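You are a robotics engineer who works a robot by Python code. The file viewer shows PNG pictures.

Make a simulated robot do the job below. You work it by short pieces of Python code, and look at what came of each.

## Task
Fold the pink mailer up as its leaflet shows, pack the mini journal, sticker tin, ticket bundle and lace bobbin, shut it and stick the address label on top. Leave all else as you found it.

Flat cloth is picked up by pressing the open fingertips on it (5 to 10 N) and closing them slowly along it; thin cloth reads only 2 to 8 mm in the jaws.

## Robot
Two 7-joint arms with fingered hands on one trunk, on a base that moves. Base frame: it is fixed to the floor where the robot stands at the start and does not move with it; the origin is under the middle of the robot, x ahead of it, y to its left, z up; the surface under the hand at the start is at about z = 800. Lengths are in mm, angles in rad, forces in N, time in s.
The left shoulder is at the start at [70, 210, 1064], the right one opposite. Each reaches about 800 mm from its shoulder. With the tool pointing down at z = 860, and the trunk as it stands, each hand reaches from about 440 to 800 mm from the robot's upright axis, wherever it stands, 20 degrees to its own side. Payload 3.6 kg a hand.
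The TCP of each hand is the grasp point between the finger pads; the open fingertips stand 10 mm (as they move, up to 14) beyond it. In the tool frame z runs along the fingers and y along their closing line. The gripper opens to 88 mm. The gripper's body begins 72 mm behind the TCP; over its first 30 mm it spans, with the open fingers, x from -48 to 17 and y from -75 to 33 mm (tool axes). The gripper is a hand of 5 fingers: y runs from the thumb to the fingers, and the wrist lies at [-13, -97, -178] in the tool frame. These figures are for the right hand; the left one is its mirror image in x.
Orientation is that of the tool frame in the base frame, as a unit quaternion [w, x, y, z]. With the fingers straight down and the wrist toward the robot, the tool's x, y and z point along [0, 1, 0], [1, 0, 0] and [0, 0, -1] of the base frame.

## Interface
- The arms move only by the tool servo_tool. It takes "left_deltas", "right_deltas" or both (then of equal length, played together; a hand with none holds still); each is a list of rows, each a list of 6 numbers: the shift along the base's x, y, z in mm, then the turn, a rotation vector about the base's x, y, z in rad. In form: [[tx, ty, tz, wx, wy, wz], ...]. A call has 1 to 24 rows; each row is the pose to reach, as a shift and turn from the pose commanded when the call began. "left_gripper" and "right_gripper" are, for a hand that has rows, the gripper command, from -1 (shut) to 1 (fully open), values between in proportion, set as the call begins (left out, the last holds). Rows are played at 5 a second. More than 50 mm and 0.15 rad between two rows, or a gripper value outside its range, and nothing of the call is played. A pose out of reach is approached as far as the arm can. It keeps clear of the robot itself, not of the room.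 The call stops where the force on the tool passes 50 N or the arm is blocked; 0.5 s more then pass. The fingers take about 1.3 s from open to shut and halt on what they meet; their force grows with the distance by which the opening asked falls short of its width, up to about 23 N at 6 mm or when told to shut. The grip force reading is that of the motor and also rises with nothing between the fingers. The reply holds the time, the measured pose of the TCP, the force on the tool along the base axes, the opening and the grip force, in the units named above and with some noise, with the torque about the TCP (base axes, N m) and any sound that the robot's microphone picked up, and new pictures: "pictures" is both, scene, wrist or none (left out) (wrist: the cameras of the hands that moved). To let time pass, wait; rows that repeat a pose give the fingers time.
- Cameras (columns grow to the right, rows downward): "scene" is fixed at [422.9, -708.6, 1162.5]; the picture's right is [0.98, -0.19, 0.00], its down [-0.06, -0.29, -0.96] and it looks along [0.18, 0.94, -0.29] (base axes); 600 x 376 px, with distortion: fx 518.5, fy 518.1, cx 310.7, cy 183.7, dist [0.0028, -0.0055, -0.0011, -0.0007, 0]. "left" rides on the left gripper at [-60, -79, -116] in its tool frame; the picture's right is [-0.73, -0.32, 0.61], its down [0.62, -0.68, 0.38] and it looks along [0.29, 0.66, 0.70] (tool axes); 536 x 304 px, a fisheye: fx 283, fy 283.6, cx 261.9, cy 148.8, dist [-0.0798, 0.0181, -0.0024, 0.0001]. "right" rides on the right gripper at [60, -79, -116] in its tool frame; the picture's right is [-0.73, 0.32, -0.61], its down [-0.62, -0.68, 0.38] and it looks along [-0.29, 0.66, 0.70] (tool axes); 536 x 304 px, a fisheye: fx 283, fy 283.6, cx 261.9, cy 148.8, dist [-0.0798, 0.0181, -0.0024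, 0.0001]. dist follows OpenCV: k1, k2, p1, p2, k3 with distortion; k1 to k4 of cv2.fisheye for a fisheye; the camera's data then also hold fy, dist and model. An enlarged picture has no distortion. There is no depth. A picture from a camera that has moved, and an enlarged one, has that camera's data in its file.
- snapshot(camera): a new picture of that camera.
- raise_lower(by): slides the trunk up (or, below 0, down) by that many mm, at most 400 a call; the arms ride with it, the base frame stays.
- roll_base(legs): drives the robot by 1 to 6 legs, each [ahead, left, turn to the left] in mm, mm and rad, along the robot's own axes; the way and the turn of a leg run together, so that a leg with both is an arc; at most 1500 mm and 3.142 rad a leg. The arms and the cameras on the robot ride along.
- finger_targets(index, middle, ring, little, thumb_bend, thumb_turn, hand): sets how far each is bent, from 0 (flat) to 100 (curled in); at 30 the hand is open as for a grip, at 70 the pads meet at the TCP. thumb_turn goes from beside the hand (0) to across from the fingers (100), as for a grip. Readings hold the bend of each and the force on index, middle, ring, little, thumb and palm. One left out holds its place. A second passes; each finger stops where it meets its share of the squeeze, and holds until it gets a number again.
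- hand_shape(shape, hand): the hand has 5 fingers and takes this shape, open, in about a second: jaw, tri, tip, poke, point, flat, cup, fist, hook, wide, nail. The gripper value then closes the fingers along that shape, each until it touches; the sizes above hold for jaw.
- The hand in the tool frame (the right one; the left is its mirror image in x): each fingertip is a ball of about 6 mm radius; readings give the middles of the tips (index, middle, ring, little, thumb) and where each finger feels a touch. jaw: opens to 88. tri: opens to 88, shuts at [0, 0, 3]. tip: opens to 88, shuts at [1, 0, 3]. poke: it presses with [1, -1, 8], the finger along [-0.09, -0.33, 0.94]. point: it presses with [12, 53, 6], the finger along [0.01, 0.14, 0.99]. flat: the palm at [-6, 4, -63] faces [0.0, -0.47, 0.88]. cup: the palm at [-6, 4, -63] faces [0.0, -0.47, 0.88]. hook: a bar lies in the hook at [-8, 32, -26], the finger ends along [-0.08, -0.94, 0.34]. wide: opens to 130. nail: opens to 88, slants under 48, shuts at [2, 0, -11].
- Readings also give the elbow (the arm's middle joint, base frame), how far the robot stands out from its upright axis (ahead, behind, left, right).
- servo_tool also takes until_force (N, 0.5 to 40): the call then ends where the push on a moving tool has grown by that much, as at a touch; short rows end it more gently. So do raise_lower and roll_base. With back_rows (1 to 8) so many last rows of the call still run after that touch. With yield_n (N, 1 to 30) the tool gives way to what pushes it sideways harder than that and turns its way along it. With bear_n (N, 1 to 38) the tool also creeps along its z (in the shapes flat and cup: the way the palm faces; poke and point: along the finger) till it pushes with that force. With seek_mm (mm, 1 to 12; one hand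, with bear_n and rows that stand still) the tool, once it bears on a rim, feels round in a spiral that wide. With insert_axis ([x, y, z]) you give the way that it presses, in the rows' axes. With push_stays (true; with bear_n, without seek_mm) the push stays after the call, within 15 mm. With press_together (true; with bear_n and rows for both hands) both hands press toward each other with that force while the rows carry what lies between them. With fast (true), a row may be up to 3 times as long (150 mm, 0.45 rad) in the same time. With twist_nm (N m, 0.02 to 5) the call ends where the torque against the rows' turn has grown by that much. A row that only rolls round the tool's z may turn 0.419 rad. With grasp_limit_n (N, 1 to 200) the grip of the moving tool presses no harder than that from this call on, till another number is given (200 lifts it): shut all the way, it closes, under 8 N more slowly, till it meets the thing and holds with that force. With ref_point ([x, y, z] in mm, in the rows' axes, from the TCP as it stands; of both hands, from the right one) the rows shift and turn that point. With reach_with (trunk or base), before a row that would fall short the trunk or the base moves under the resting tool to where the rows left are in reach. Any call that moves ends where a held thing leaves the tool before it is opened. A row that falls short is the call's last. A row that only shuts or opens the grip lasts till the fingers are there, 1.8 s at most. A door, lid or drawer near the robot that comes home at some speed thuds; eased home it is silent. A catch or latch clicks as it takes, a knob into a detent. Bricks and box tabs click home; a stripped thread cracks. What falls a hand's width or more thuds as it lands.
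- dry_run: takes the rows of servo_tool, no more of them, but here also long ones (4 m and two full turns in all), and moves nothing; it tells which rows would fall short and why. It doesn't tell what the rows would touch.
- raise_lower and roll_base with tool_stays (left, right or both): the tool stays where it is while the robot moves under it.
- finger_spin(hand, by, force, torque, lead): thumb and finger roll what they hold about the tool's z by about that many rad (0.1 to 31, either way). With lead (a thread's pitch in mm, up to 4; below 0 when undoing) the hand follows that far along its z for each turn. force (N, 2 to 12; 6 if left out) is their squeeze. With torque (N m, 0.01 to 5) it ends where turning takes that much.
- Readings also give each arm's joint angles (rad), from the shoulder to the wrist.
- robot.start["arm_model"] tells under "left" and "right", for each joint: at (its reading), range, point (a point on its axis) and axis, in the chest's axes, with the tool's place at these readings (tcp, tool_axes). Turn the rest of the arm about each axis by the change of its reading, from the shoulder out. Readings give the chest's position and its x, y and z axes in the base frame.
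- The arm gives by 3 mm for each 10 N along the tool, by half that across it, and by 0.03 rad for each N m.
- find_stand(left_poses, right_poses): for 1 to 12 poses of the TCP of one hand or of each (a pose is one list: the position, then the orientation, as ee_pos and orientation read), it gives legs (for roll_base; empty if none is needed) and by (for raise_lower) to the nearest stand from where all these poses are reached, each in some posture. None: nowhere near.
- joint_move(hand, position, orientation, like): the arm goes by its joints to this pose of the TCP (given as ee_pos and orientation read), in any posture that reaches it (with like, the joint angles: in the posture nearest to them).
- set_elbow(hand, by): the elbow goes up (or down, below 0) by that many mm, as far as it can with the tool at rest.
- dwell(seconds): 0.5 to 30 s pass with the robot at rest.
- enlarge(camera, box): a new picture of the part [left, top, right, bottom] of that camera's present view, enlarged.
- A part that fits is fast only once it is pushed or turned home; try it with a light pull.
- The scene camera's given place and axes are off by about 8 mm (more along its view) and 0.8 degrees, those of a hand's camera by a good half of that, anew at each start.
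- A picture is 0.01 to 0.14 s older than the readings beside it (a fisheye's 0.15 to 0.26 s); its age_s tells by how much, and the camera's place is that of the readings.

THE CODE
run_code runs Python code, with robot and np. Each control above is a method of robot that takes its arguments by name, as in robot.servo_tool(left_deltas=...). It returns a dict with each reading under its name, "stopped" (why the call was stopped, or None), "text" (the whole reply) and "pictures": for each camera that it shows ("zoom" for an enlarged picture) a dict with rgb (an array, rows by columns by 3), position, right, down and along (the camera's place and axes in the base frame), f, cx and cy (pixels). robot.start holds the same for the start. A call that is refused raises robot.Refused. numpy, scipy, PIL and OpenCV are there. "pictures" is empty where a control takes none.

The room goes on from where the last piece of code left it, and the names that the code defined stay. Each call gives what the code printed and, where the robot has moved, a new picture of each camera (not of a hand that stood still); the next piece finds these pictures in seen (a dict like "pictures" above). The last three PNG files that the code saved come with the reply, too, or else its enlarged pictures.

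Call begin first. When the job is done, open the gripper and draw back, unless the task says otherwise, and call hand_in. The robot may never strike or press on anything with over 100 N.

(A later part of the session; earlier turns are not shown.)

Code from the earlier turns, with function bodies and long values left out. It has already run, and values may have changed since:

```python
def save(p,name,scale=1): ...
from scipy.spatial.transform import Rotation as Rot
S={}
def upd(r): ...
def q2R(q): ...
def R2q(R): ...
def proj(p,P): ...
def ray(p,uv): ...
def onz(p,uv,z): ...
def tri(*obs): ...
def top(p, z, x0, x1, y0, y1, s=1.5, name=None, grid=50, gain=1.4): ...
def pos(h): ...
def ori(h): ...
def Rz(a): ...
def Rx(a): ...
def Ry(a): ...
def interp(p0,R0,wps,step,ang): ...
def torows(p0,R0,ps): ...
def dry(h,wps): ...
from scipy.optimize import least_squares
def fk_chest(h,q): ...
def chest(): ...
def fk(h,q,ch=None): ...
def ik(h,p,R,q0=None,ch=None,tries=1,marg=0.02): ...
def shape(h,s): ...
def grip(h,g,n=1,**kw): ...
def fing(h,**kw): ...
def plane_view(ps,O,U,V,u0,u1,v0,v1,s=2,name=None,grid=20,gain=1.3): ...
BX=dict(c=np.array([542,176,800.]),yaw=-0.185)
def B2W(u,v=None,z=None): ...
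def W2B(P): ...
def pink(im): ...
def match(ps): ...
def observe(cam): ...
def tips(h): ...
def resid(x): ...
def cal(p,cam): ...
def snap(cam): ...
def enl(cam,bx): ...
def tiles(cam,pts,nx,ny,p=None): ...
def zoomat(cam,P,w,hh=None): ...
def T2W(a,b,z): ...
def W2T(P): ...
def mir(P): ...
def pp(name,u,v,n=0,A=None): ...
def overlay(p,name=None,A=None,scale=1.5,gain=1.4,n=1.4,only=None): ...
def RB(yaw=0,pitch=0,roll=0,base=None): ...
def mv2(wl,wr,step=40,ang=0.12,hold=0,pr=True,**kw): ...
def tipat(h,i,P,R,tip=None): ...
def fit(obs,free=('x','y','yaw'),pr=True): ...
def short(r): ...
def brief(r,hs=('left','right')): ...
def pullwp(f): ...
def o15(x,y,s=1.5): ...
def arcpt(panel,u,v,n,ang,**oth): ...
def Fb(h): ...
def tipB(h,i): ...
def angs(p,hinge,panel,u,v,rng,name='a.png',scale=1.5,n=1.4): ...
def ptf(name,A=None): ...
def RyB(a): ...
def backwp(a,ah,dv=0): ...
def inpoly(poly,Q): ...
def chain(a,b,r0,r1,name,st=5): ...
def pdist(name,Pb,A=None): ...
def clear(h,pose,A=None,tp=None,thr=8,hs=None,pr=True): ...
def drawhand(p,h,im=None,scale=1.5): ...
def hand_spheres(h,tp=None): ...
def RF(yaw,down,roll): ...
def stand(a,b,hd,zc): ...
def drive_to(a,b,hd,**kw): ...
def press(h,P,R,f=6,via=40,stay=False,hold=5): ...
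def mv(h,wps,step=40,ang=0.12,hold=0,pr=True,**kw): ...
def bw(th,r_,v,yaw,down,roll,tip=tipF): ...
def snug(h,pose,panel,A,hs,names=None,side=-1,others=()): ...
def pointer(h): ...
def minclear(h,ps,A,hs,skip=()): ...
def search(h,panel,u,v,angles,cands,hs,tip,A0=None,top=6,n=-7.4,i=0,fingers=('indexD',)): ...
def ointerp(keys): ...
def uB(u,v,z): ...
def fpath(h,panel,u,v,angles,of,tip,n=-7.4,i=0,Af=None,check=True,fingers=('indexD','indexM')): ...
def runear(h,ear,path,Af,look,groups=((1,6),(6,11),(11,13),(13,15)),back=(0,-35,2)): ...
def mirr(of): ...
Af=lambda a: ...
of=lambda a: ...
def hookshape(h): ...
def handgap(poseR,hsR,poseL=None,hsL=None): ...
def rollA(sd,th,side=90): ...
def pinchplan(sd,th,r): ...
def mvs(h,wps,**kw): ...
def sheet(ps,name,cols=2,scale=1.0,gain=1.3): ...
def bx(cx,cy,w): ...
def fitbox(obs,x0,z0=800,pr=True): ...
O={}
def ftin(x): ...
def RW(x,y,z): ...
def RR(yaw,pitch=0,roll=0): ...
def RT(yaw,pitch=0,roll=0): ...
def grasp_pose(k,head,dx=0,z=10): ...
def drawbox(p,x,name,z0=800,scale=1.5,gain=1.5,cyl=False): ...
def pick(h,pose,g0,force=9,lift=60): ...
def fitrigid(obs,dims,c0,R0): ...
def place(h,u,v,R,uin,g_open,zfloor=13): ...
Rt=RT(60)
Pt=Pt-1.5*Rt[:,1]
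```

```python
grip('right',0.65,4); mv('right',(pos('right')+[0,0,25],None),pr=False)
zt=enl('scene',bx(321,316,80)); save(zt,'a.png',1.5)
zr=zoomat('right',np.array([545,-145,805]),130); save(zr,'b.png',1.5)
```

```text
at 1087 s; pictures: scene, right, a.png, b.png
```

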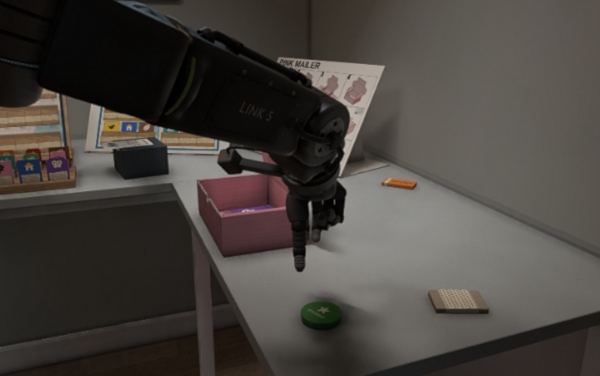

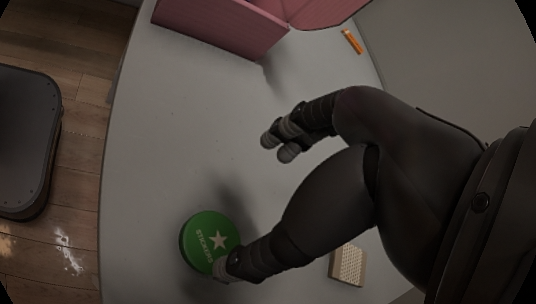

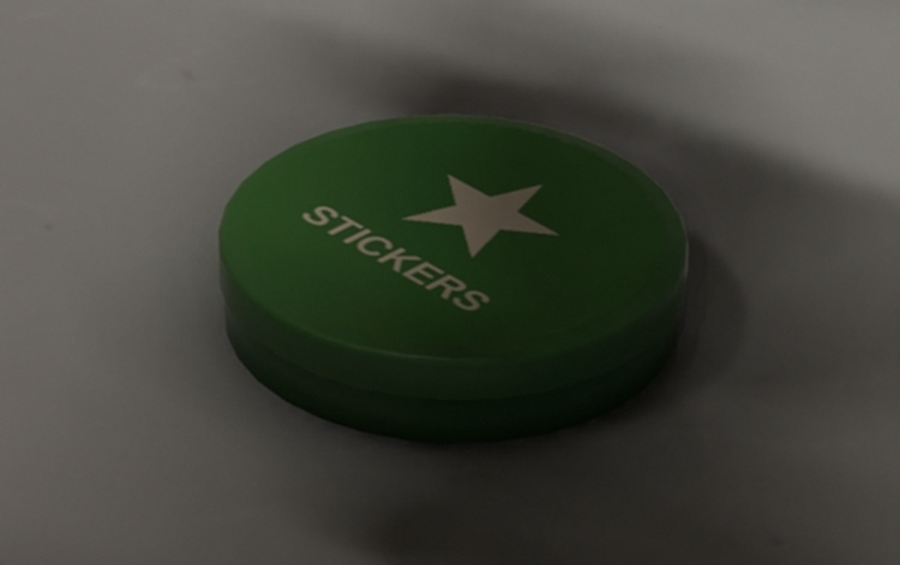

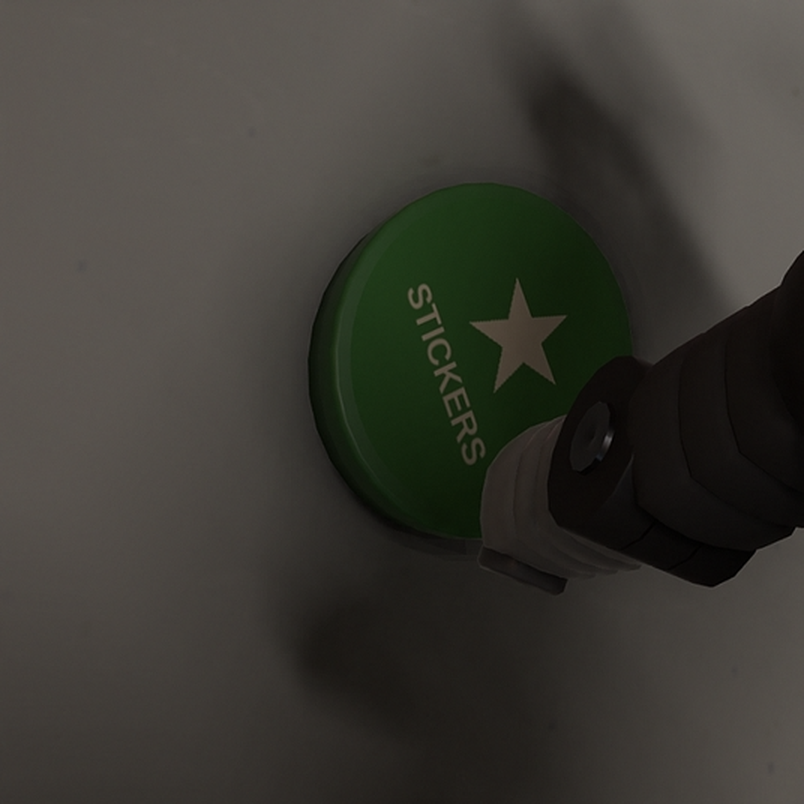

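```python
def ftin2(x):
    out=[]
    for p,px,z in[(zt,(219,240),0.9),(zt,(455,114),0.9),(zt,(689,240),0.9),(zt,(455,362),0.9),(zt,(455,442),0),(zt,(300,408),0),(zt,(620,402),0),(zr,(480,182),0.9),(zr,(600,243),0.9),(zr,(632,330),0.9),(zr,(309,375),0),(zr,(335,455),0),(zr,(335,275),0),(zr,(470,540),0.9)]:
        P=onz(p,o15(*px),800+z*x[3]); out.append(np.linalg.norm(P[:2]-x[:2])-x[2]/2)
    return out
s=least_squares(ftin2,[545,-145,54,10]); print(np.round(s.x,1),np.round(s.fun,1),np.round(Rt.T@(np.r_[s.x[:2],810]-Pt),1)); O['tin']=np.array([s.x[0],s.x[1],0,s.x[2],s.x[2],s.x[3]])
shape('right','jaw'); grip('right',0.6,3)
Pt=np.array([*O['tin'][:2],810])+4.0*Rt[:,0]
mv('right',[(Pt+[0,0,60],Rt),(Pt+[0,0,20],Rt)],step=20,pr=False)
mv('right',(Pt+[0,0,-6],Rt),step=4,until_force=2.5,pr=False); p=pos('right'); print('touch z',round(p[2]-800,1))
mv('right',(np.r_[Pt[:2],p[2]+0.3],Rt),pr=False)
for i in range(2):
    r=grip('right',-1,7,grasp_limit_n=5); brief(r,('right',)); print(S['right_fingertips'],S['right_touch'])
drawbox(zoomat('right',Pt,150),O['tin'],'a.png',cyl=True); drawbox(zoomat('scene',Pt,80),O['tin'],'b.png',cyl=True)
```

```text
[ 549.  -144.6   53.1   11.6] [ 0.6  0.1 -0.1  0.1 -0.4 -0.1 -1.1 -0.2  0.3  0.2  0.  -0.4 -0.5  1.6] [-22.3  -3.6   0. ]
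touch z 9.7
t=1095.2
 right B=[-2.000e-01 -3.318e+02  1.110e+01] F=[-0.7  0.8  1.3] gap=48.5 ff=[2.4, 2.3, 0.1, 0.1, 4.7, 0.0] q=[ 0.81  1.2  -1.39  1.7   1.76 -0.57 -0.87]
[[4.9, 28.7, 3.7], [-10.5, 29.5, 3.3], [-23.0, 23.2, -0.1], [-36.0, 25.3, -9.6], [0.2, -31.8, 3.3]] [[3.6, 25.7, 3.9], [-9.1, 25.2, 4.3], None, None, [-1.0, -26.7, 4.1]]
t=1096.7
 right B=[-1.000e-01 -3.319e+02  1.110e+01] F=[ 0.6 -0.8  1.6] gap=48.4 ff=[2.1, 2.0, 0.2, 0.0, 4.1, 0.0] q=[ 0.81  1.2  -1.39  1.7   1.76 -0.57 -0.87]
[[4.9, 28.7, 3.7], [-10.5, 29.5, 3.3], [-23.0, 23.2, -0.1], [-36.0, 25.3, -9.6], [1.1, -31.7, 3.1]] [[5.1, 25.3, 4.1], [-9.0, 24.6, 4.1], None, None, [-0.1, -26.5, 3.5]]
at 1097 s; pictures: scene, right, a.png, b.png
```

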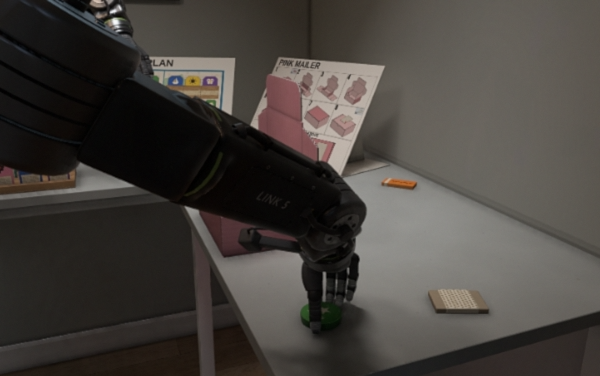

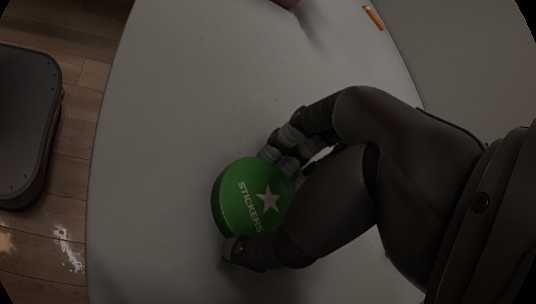

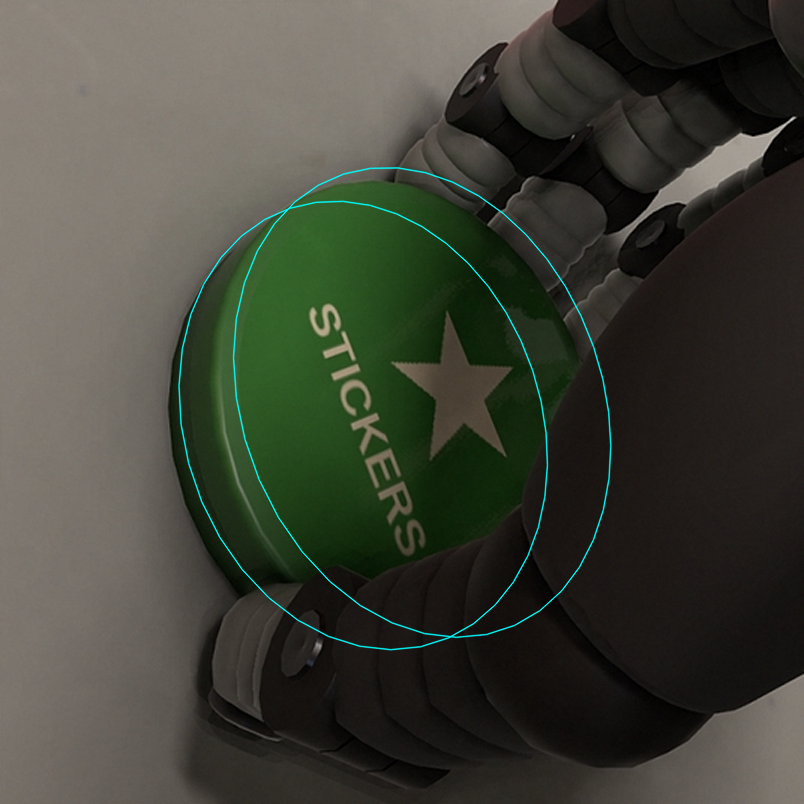

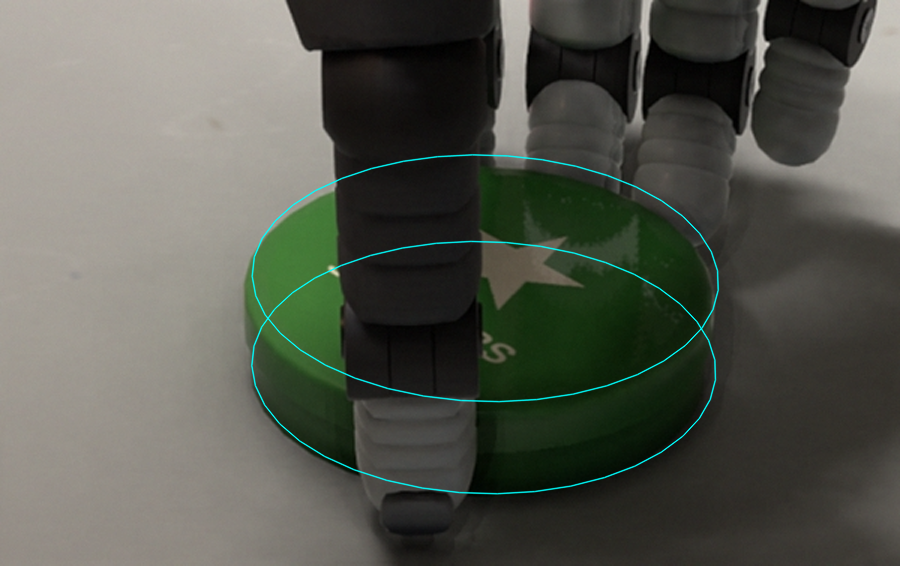

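```python
p=pos('right'); mv('right',(p+[0,0,7],None),step=3)
for i in range(2):
    r=upd(robot.dwell(seconds=2.5)); brief(r,('right',)); print(S['right_fingertips'],S['right_touch'])
save(zoomat('right',Pt+[0,0,7],150),'a.png',1.2); save(zoomat('scene',Pt+[0,0,7],80),'b.png',1.5)
```

```text
t=1097.8
 right B=[   0.9 -331.3   15.5] F=[0.2 0.6 0.3] gap=49.4 ff=[2.1, 1.9, 0.0, 0.1, 3.9, 0.0] q=[ 0.82  1.21 -1.38  1.71  1.75 -0.58 -0.86]
t=1100.3
 right B=[   0.8 -331.3   15.6] F=[ 0.3 -0.3  0.9] gap=46.8 ff=[2.2, 1.9, 0.0, 0.1, 4.0, 0.1] q=[ 0.82  1.21 -1.38  1.71  1.75 -0.58 -0.86]
[[4.1, 29.2, 3.1], [-8.6, 29.4, 4.4], [-23.0, 23.2, -0.1], [-36.0, 25.3, -9.6], [-0.3, -31.9, 1.9]] [[3.7, 25.1, 4.0], [-8.1, 25.1, 4.7], None, None, [-0.1, -26.7, 2.9]]
t=1102.8
 right B=[   0.9 -331.3   15.5] F=[ 0.9 -0.7  0.4] gap=47.4 ff=[2.6, 2.1, 0.1, 0.1, 4.2, 0.0] q=[ 0.82  1.21 -1.38  1.71  1.75 -0.58 -0.86]
[[4.1, 29.2, 3.1], [-8.6, 29.4, 4.4], [-23.0, 23.2, -0.1], [-36.0, 25.3, -9.6], [1.3, -32.6, 2.5]] [[4.4, 25.4, 4.6], [-8.0, 25.4, 3.6], None, None, [0.6, -27.0, 2.6]]
at 1103 s; pictures: scene, right, a.png, b.png
```

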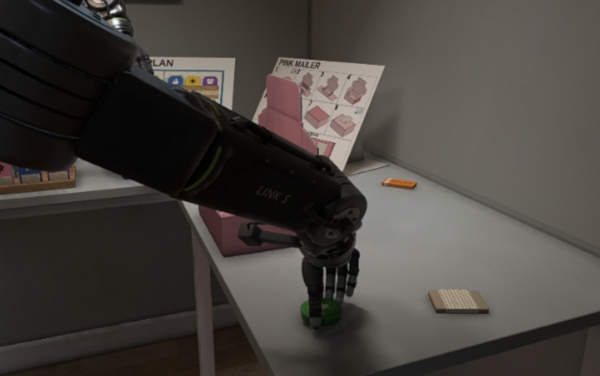

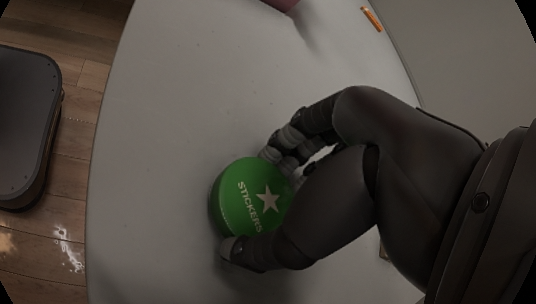

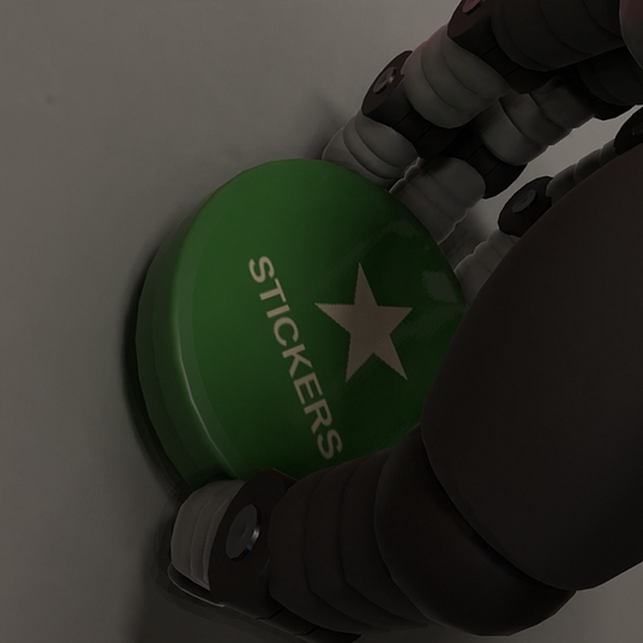

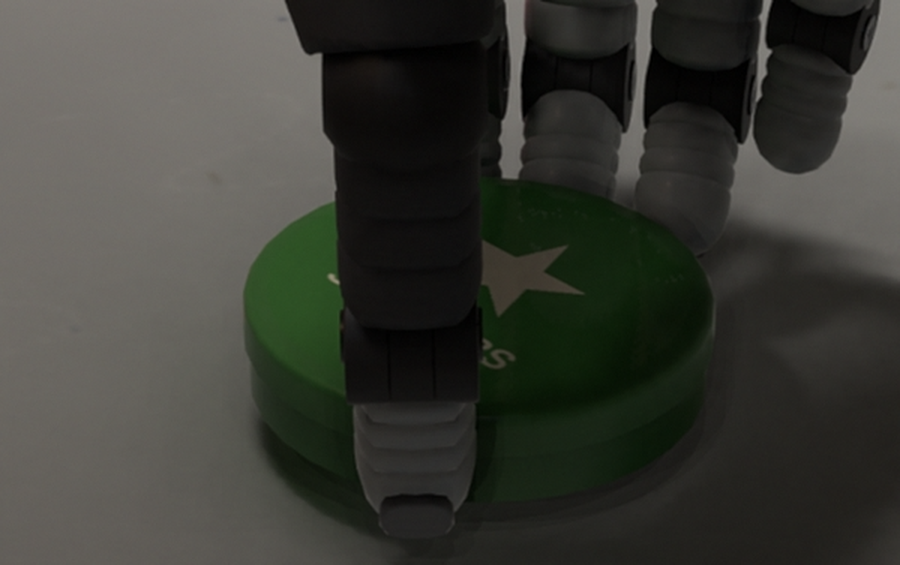

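```python
p=pos('right')
mv('right',[(p+[0,0,15],None)],step=5,pr=False)
mv('right',[(B2W([-20,-230,35]),RB(88))],step=12,ang=0.06); print(S['right_touch'])
mv('right',[(B2W([-28,-200,100]),RB(90)),(B2W([-30,-50,100]),RB(90))],step=14); print(S['right_touch'])
def place2(h,u,v,R,uin,g_open,zfloor=13):
    mv(h,(B2W([uin,v,32]),R),step=10,until_force=3,pr=False); print('lowered',np.round(W2B(pos(h)),1),S['stopped'])
    if S['stopped']: return
    mv(h,(B2W([u,v,26]),R),step=5,until_force=2,hold=1); print(S['stopped'])
    if S['stopped']: return
    mvs(h,(B2W([u,v,zfloor-7]),R),step=3,until_force=2,pr=False); print('touch',np.round(W2B(pos(h)),1))
    p=pos(h); mv(h,(p+[0,0,0.7],None),g=g_open,hold=3)
    mv(h,[(p+[0,0,25],None)],step=10,pr=False)
    mv(h,[(B2W([uin,v,50]),None),(B2W([uin,v,120]),None)],step=20,pr=False)
place2('right',-36,-50,RB(90),-30,62/44-1)
overlay(snap('right'),'a.png')
```

```text
t=1106.2
 right B=[ -19.  -228.7   35. ] F=[-0.3  0.1 -0.9] gap=47.0 ff=[2.2, 2.4, 0.0, 0.0, 4.4, 0.0] q=[ 0.88  1.02 -1.37  1.78  1.72 -0.84 -1.05]
[[5.6, 24.8, 4.1], [-8.6, 25.4, 4.1], None, None, [0.0, -27.0, 3.0]]
t=1110.3
 right B=[-31.2 -49.7 100.1] F=[ 0.3 -0.4  0. ] gap=46.0 ff=[1.9, 2.5, 0.2, 0.1, 4.3, 0.1] q=[ 1.07  0.63 -1.44  1.9   1.38 -0.93 -0.41]
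[[4.3, 24.8, 3.4], [-8.0, 25.0, 3.5], None, None, [-0.1, -26.8, 3.0]]
lowered [-30.4 -51.3  32.6] None
t=1115.1
 right B=[-35.6 -50.4  27.1] F=[-0.7  0.1 -0.2] gap=46.0 ff=[1.9, 2.5, 0.1, 0.0, 4.4, 0.0] q=[ 0.96  0.6  -1.51  1.78  1.31 -0.8  -0.51]
None
touch [-33.9 -48.5  13.9]
t=1118.8
 right B=[-35.5 -48.6  15. ] F=[-0.   0.3  0.7] gap=59.5 ff=[0.1, 0.0, 0.0, 0.0, 0.0, 0.1] q=[ 0.93  0.58 -1.52  1.74  1.3  -0.78 -0.53]
at 1121 s; pictures: scene, right, a.png
```

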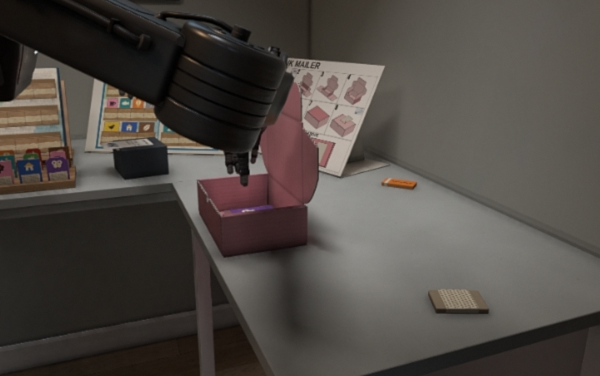

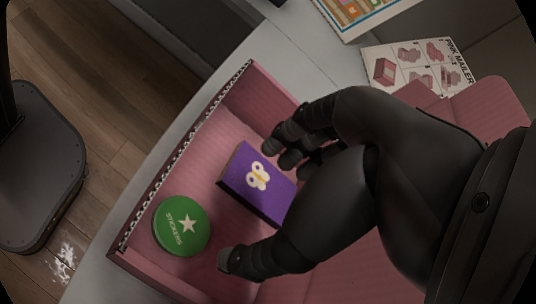

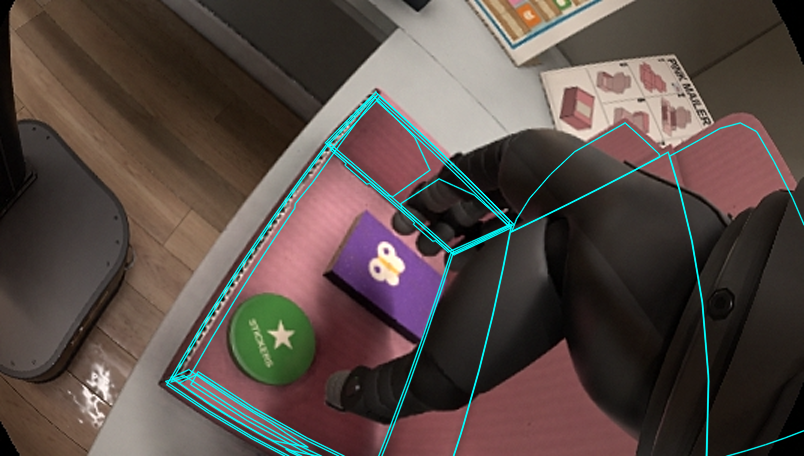

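```python
zr=enl('right',[345,15,485,135]); save(zr,'a.png',1.5)
mv('right',[(B2W([-40,-220,135]),RB(85)),(RW(430,-260,980),RR(60))],pr=False)
zs=enl('scene',[235,45,405,190]); save(zs,'b.png',1.5); print(zr['rgb'].shape,zs['rgb'].shape)
```

```text
(536, 536, 3) (377, 600, 3)
at 1124 s; pictures: scene, right, a.png, b.png
```

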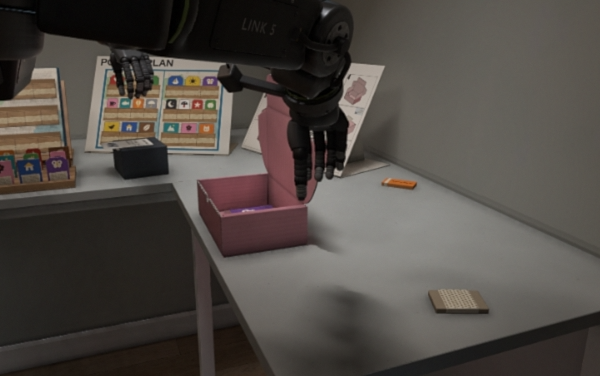

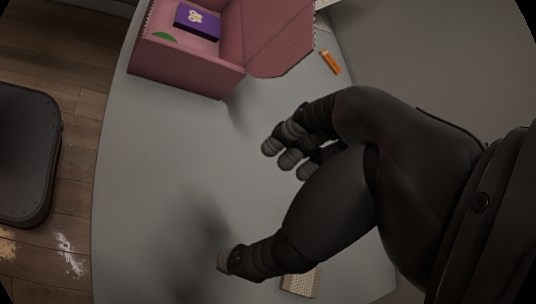

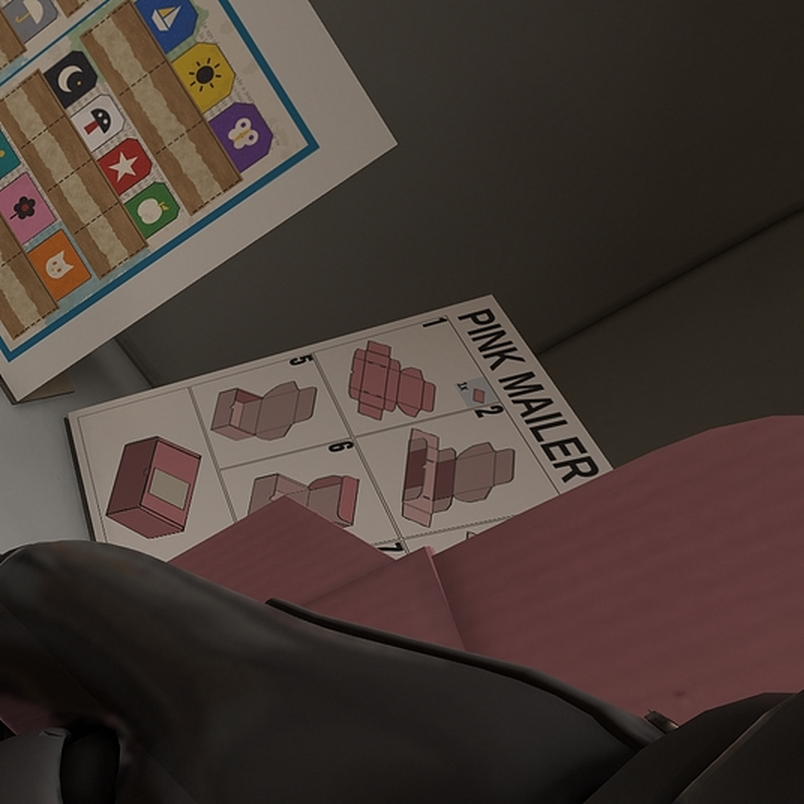

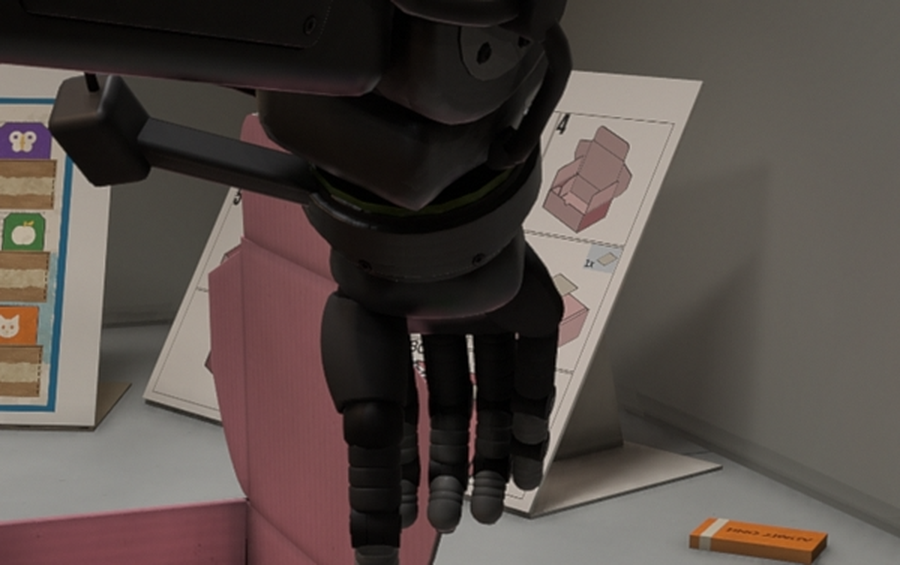

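```python
BR=onz(zs,o15(530,517),800); BK=onz(zs,o15(722,466),803); BL=onz(zs,o15(144,402),803)
e=(BL-BR); e[2]=0; e/=np.linalg.norm(e); o,d=ray(zs,o15(701,81)); t=((BR-o)@e)/(d@e); TR=o+t*d; TLc=TR+(BL-BR)
print([np.round(W2T(P)) for P in(BR,BK,BL,TR,TLc)])
def leafdist(P):
    U=BL-BR; V=TR-BR; n=np.cross(U,V); n/=np.linalg.norm(n); q=P-BR
    a=np.clip(q@U/(U@U),0,1); b=np.clip(q@V/(V@V),0,1); return np.linalg.norm(q-a*U-b*V)
gT=grasp_pose('tic',0,-2)
for st in[(-190,130,-20,1200),(-190,100,-25,1180),(-170,100,-10,1180),(-200,130,-30,1150)]:
    ch=stand(*st)
    for q0 in(S['left_joint angles'],[1.0,0.5,-1.3,1.1,1.5,-0.7,-0.3]):
        e_,q=ik('left',*gT,q0=q0,ch=ch); _,_,J=fk('left',q,ch)
        print(st,e_,q,[np.round(W2T(J[i])).tolist() for i in(3,5)],min(round(leafdist(J[3]+(J[5]-J[3])*t)) for t in np.linspace(0,1,20)))
P_,r_,n_=hand_spheres('left'); D=[leafdist(gT[0]+gT[1]@p)-r for p,r in zip(P_,r_)]; print(min(D),n_[int(np.argmin(D))])
```

```text
[array([389., 410.,   0.]), array([563., 468.,   3.]), array([237., 790.,   3.]), array([530., 466., 264.]), array([378., 847., 267.])]
(-190, 130, -20, 1200) 0.0 [ 1.46  0.94 -2.2   1.12 -0.61  0.36  2.22] [[210.0, 456.0, 362.0], [433.0, 380.0, 189.0]] 81
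(-190, 130, -20, 1200) 0.0 [ 0.69  0.9  -0.79  1.12  1.45 -0.81 -0.57] [[162.0, 467.0, 254.0], [432.0, 379.0, 186.0]] 82
(-190, 100, -25, 1180) 0.0 [ 1.49  1.17 -2.16  1.21 -0.7   0.41  2.22] [[202.0, 450.0, 353.0], [434.0, 380.0, 189.0]] 81
(-190, 100, -25, 1180) 0.0 [ 0.52  1.1  -0.65  1.21  1.57 -0.8  -0.61] [[160.0, 461.0, 258.0], [433.0, 382.0, 189.0]] 80
(-170, 100, -10, 1180) 0.0 [ 1.2   0.85 -1.6   1.08 -1.24  0.62  2.49] [[175.0, 466.0, 299.0], [433.0, 383.0, 188.0]] 79
(-170, 100, -10, 1180) 0.0 [ 0.84  0.76 -0.87  1.08  1.42 -0.89 -0.61] [[154.0, 454.0, 236.0], [433.0, 382.0, 190.0]] 80
(-200, 130, -30, 1150) 0.0 [ 1.44  1.32 -1.96  1.32 -1.06  0.47  2.53] [[195.0, 479.0, 327.0], [434.0, 381.0, 189.0]] 80
(-200, 130, -30, 1150) 0.0 [ 0.43  1.22 -0.58  1.32  1.57 -0.78 -0.48] [[167.0, 486.0, 252.0], [433.0, 382.0, 188.0]] 80
38.087478842292995 wrist
at 1124 s; pictures: none, as the robot has not moved
```

```python
mv('left',(RW(300,370,1060),RR(-55)),g=1)
drive_to(-190,115,-20)
print(np.round(W2T(pos('left'))),np.round(W2T(S['left_elbow'])))
Rk=RT(-45); Pk=gT[0]
mv('left',[(T2W(330,340,230),RT(-55)),(Pk+[0,0,120]+(T2W(-15,-15,0)-T2W(0,0,0)),Rk)],step=25)
print(np.round(W2T(S['left_elbow'])))
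drawbox(snap('left'),O['tic'],'a.png',scale=2)
```

```text
t=1125.4
 left B=[-138.5  320.6  257.7] F=[ 0.7 -0.6  0.7] gap=81.0 ff=[0.1, 0.0, 0.0, 0.0, 0.1, 0.0] q=[ 1.68  2.02 -1.59  2.28 -1.12  1.17  2.37]
robot [-191.  119.] -19.8 chest z 1220.9 None
[212. 364. 258.] [-61. 604. 408.]
t=1131.0
 left B=[386.6 118.9 131.2] F=[ 0.1 -1.  -0.6] gap=81.0 ff=[0.0, 0.0, 0.0, 0.1, 0.0, 0.0] q=[ 1.37  1.18 -1.67  1.44 -1.45  0.65  2.88]
[171. 503. 395.]
at 1131 s; pictures: scene, right, left, a.png
```

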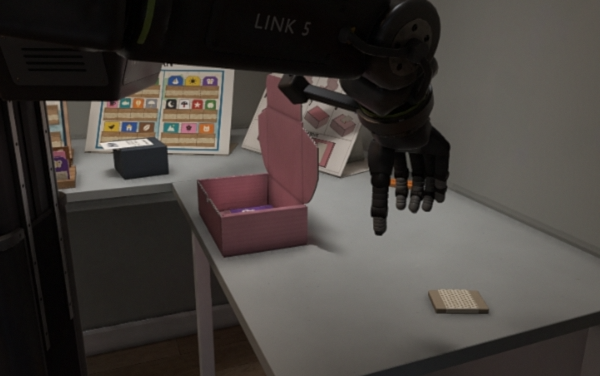

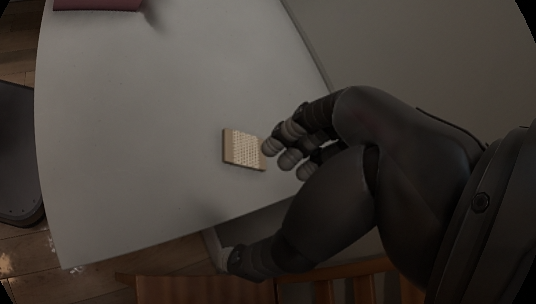

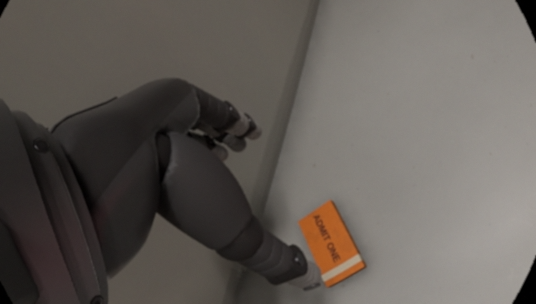

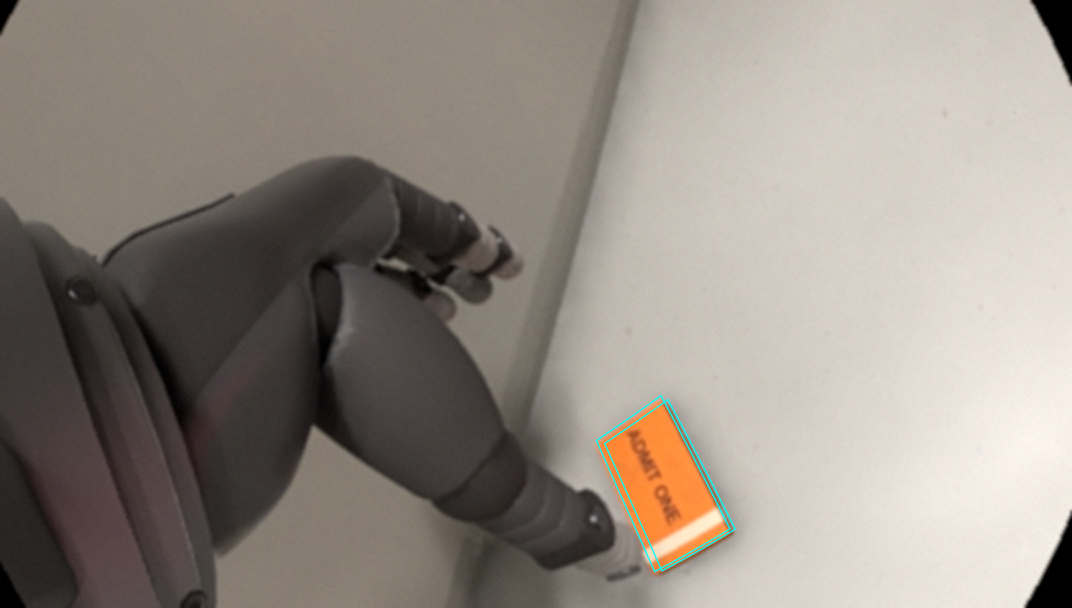

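```python
print(S['left_fingertips'],S['left_bend'])
shape('left','wide'); grip('left',94/65-1,4); print(S['left_fingertips'],S['left_finger_gap'])
grip('left',76/65-1,4); print(S['left_fingertips'],S['left_finger_gap'])
grip('left',92/65-1,4); print(S['left_fingertips'],S['left_finger_gap'])
Pk=gT[0]-1.0*gT[1][:,1]; Rk=gT[1]
r=robot.dry_run(left_deltas=torows(pos('left'),ori('left'),[(Pk+[0,0,60],Rk),(Pk+[0,0,-5],Rk)])); print(r['text'])
```

```text
[[-5.2, 48.6, 2.1], [9.1, 49.7, 4.0], [22.8, 51.1, 0.9], [35.5, 47.7, -16.4], [0.0, -50.9, 1.2]] [31.0, 30.0, 29.0, 30.0, 35.0, 97.0]
[[-5.2, 51.2, 0.4], [9.0, 53.1, 2.2], [23.0, 53.1, -2.4], [35.2, 46.6, -15.6], [-0.4, -53.1, -0.3]] 96.3
[[-4.2, 43.5, 3.1], [8.7, 43.4, 3.1], [22.9, 44.7, -0.7], [34.8, 42.3, -13.0], [0.0, -43.3, 2.9]] 75.6
[[-5.6, 52.2, 1.1], [8.8, 52.3, 1.8], [22.4, 53.0, -1.3], [36.2, 49.1, -17.2], [0.3, -51.8, 0.8]] 90.2
every row is in reach
left fingertips at the last pose, as now bent (base frame): [[890.0, 355.0, 803.0], [898.0, 366.0, 802.0], [907.0, 377.0, 805.0], [912.0, 390.0, 821.0], [809.0, 420.0, 803.0]]
at 1139 s; pictures: scene, left
```

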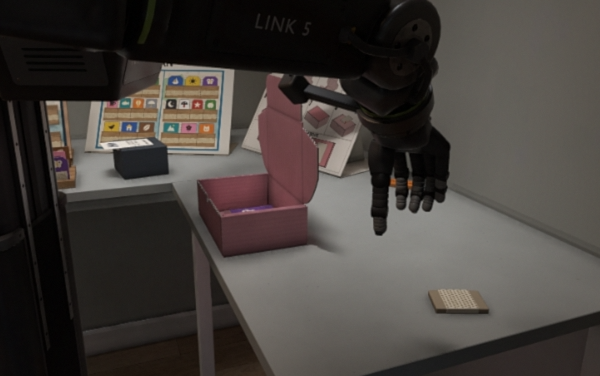

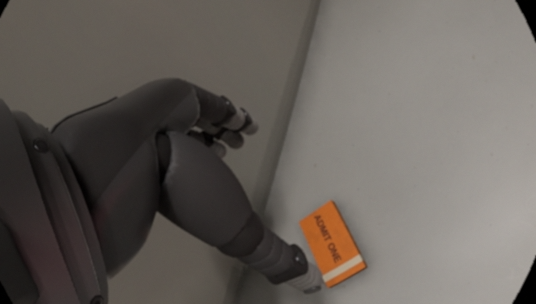

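```python
mv('left',[(Pk+[0,0,70],Rk),(Pk+[0,0,18],Rk)],step=10,until_force=3); assert not S['stopped']
mv('left',(Pk+[0,0,-8],Rk),step=3,until_force=2.5,pr=False); p=pos('left'); print('touch z',round(p[2]-800,1),np.round(Rk.T@(p-Pk),1))
mv('left',(np.r_[Pk[:2],p[2]+1.3],Rk),pr=False)
r=grip('left',-1,8,grasp_limit_n=6); brief(r,('left',)); print(S['left_fingertips'],S['left_touch'])
p=pos('left'); mv('left',(p+[0,0,9],None),step=3); r=upd(robot.dwell(seconds=1.5)); brief(r,('left',)); print(S['left_touch'])
save(zoomat('left',Pk+[0,0,7],170),'a.png',1.3)
```

```text
t=1143.8
 left B=[399.1 131.5  27.6] F=[-0.6 -0.1 -0.1] gap=90.2 ff=[0.0, 0.0, 0.0, 0.0, 0.0, 0.0] q=[ 1.1   1.02 -1.58  1.11 -1.17  0.52  2.45]
touch z 7.7 [4.5 0.8 2.3]
t=1149.0
 left B=[398.7 130.8  11. ] F=[ 0.3 -0.4  0.9] gap=72.4 ff=[3.3, 2.0, 1.1, 0.0, 5.9, 0.1] q=[ 1.06  0.99 -1.57  1.08 -1.15  0.5   2.43]
[[-5.3, 38.9, 4.1], [8.8, 40.0, 3.4], [23.6, 39.3, 0.0], [35.9, 36.2, -11.4], [-0.8, -44.7, 2.9]] [[-4.9, 35.7, 3.0], [8.8, 36.0, 4.8], [23.2, 34.6, 1.2], None, [-0.8, -39.5, 0.1]]
t=1150.2
 left B=[399.3 130.2  18.5] F=[0.8 0.6 0. ] gap=72.4 ff=[3.2, 1.7, 1.0, 0.0, 5.9, 0.0] q=[ 1.09  1.01 -1.58  1.1  -1.17  0.51  2.46]
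t=1151.7
 left B=[399.3 129.9  18.8] F=[ 0.5  0.4 -0.7] gap=71.2 ff=[3.3, 1.7, 0.8, 0.0, 5.9, 0.0] q=[ 1.09  1.01 -1.58  1.1  -1.17  0.51  2.46]
[[-4.7, 35.2, 3.5], [8.8, 35.3, 3.0], [23.4, 35.0, 1.6], None, [0.2, -40.1, 0.2]]
at 1152 s; pictures: scene, left, a.png
```

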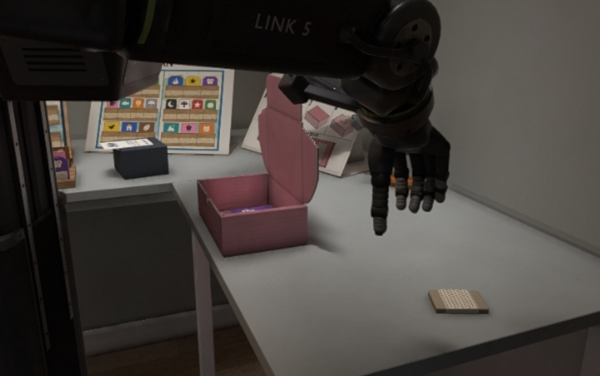

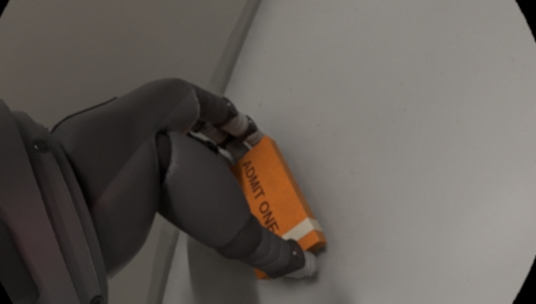

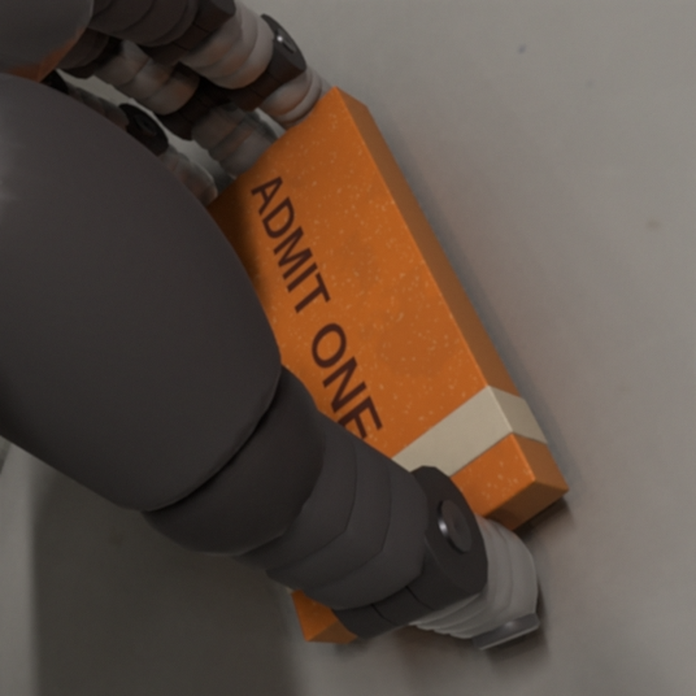

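```python
z=zoomat('left',Pk+[0,0,7],170); Rh_=ori('left'); s13=lambda x,y:((x+.5)/1.3-.5,(y+.5)/1.3-.5)
c,R,e=fitrigid([(z,s,s13(*px)) for s,px in[((1,-1,1),(335,86)),((1,-1,-1),(365,103)),((-1,-1,1),(533,485)),((-1,-1,-1),(568,489)),((-1,1,-1),(305,641))]],O['tic'][3:],pos('left')+Rh_@[5,-2,6],Rz(O['tic'][2]))
cT=Rh_.T@(c-pos('left')); print(np.round(cT,1),np.round(np.degrees(Rot.from_matrix(Rz(O['tic'][2]).T@R).as_rotvec()),1),e)
mv('left',[(T2W(470,290,60),None),(T2W(400,320,110),RT(-55)),(T2W(290,410,115),RT(-75))],step=15,ang=0.07); print(S['left_touch'])
drive_to(-385,119,-20); print(S['left_touch'],np.round(W2B(pos('left'))),np.round(W2T(S['left_elbow'])))
```

```text
[ 6.3 -1.8  0.3] [ 6.4  1.8 -0.3] 0.9075631072337824
t=1156.7
 left B=[200.9 241.3 115.1] F=[-0.  -0.2  0.4] gap=71.2 ff=[3.2, 1.6, 0.6, 0.0, 5.5, 0.0] q=[ 1.15  1.74 -1.64  1.82 -0.9   0.76  1.81]
[[-5.1, 35.1, 3.4], [8.9, 35.0, 3.0], [23.4, 34.8, 1.7], None, [0.2, -40.5, -0.3]]
robot [-385.  118.] -19.9 chest z 1225.2 None
[[-4.9, 34.9, 3.4], [10.0, 34.7, 2.7], [23.2, 34.8, 2.7], None, [-0.6, -40.1, 0.0]] [  4. 244. 117.] [-167.  590.  433.]
at 1159 s; pictures: scene, right, left, 1121_zoom.png
```

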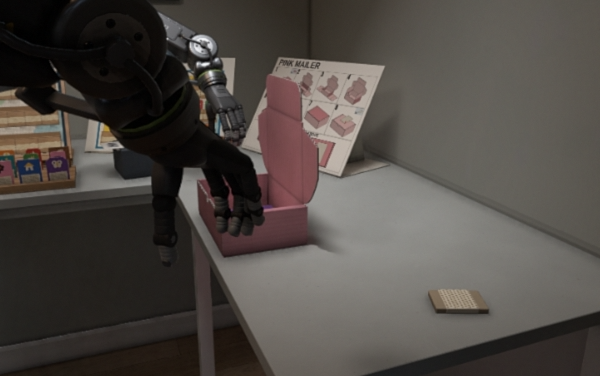

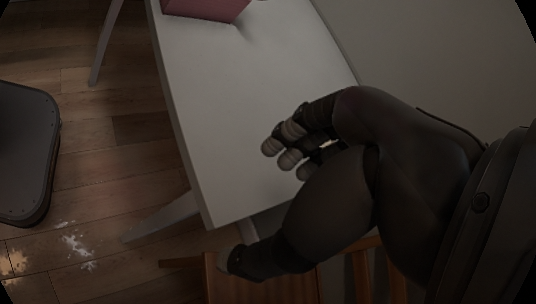

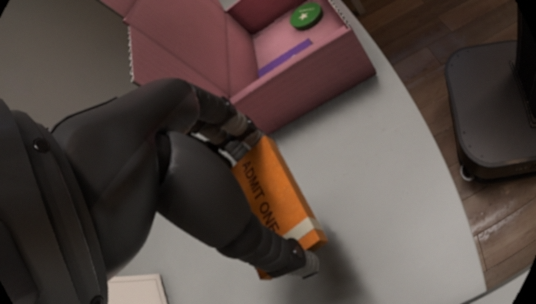

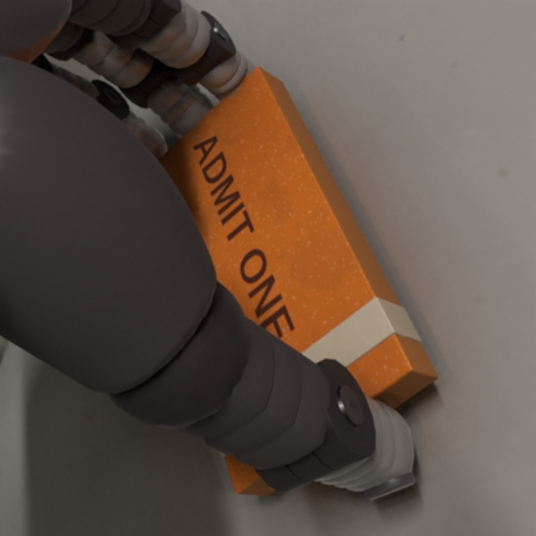

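```python
for u,ro in[(-48,0),(-47,4),(-47,-4)]:
    print(u,ro,np.round(Rz(BX['yaw']).T@RB(-90,0,ro)[:,2],2)); clear('left',(B2W([u,35,13]),RB(-90,0,ro)),thr=7)
mv('left',[(B2W([-30,200,115]),RB(-88)),(B2W([-35,35,105]),RB(-90))],step=15); print(S['left_touch'])
pl=snap('left'); overlay(pl,'a.png',scale=2)
```

```text
-48 0 [ 0.  0. -1.]
{'base/thumbD': 0.9, 'base/indexD': 1.2, 'base/middleD': 1.4, 'table/thumbD': 3.7, 'base/ringD': 4.0, 'table/indexD': 4.0, 'table/middleD': 4.2, 'front/palm': 5.6, 'table/ringD': 6.8}
-47 4 [ 0.07  0.   -1.  ]
{'base/indexD': 0.8, 'base/thumbD': 0.9, 'base/middleD': 2.1, 'front/palm': 2.2, 'table/indexD': 3.6, 'table/thumbD': 3.7, 'front/indexP': 4.2, 'table/middleD': 4.9, 'base/ringD': 5.6}
-47 -4 [-0.07 -0.   -1.  ]
{'base/middleD': 0.7, 'base/thumbD': 0.9, 'base/indexD': 1.6, 'base/ringD': 2.4, 'table/middleD': 3.5, 'table/thumbD': 3.7, 'table/indexD': 4.4, 'table/ringD': 5.2}
t=1162.5
 left B=[-32.7  36.2 103. ] F=[-0.1  0.5 -0.4] gap=71.3 ff=[3.3, 1.9, 0.5, 0.0, 5.8, 0.0] q=[ 1.21  1.35 -1.66  2.12 -1.51  0.66  2.52]
[[-4.9, 36.2, 3.2], [9.1, 35.5, 3.0], [24.2, 34.9, 2.7], None, [-0.4, -39.8, 1.2]]
at 1163 s; pictures: scene, left, a.png
```

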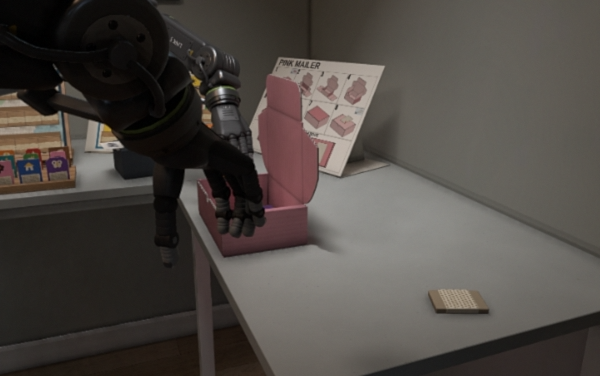

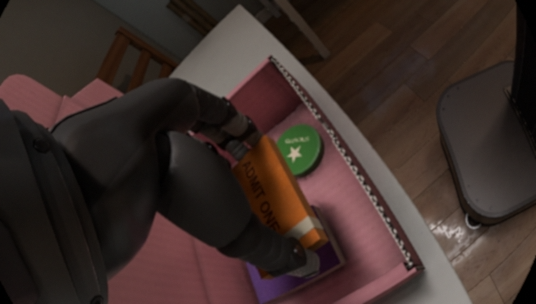

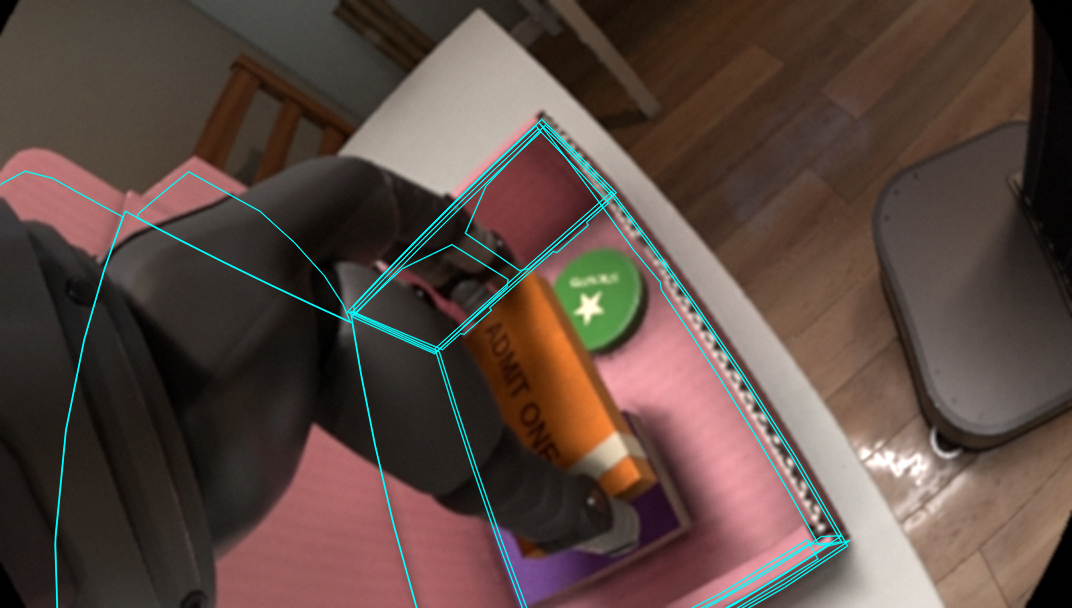

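```python
s2=lambda x,y:((x+.5)/2-.5,(y+.5)/2-.5)
j1=W2B(onz(pl,s2(683,524),814.8)); j2=W2B(onz(pl,s2(623,411),814.8)); print(np.round(j1,1),np.round(j2,1),'tin',np.round(W2B(onz(pl,s2(597,298),813)),1))
ut=min(j1[0],j2[0])-2.5-20-6.3; print(ut)
Rq=RB(-90,0,-3)
place2('left',ut,35,Rq,ut+2,82/65-1)
pl=snap('left'); overlay(pl,'a.png',scale=2)
```

```text
[-22.3  64.9  14.8] [-21.5   7.9  14.8] tin [-35.8 -49.9  13. ]
-51.079907696038184
lowered [-47.3  33.6  33.3] None
t=1166.9
 left B=[-53.5  33.6  24.9] F=[0.1 0.6 0.2] gap=70.8 ff=[3.5, 1.8, 0.5, 0.1, 5.8, 0.0] q=[ 1.05  1.24 -1.72  1.98 -1.49  0.53  2.41]
None
touch [-50.8  34.1  13.6]
t=1170.6
 left B=[-51.   34.1  13.8] F=[-0.1  0.2 -0.7] gap=79.4 ff=[0.0, 0.0, 0.0, 0.0, 0.0, 0.0] q=[ 1.02  1.23 -1.72  1.96 -1.49  0.49  2.4 ]
at 1173 s; pictures: scene, left, a.png
```

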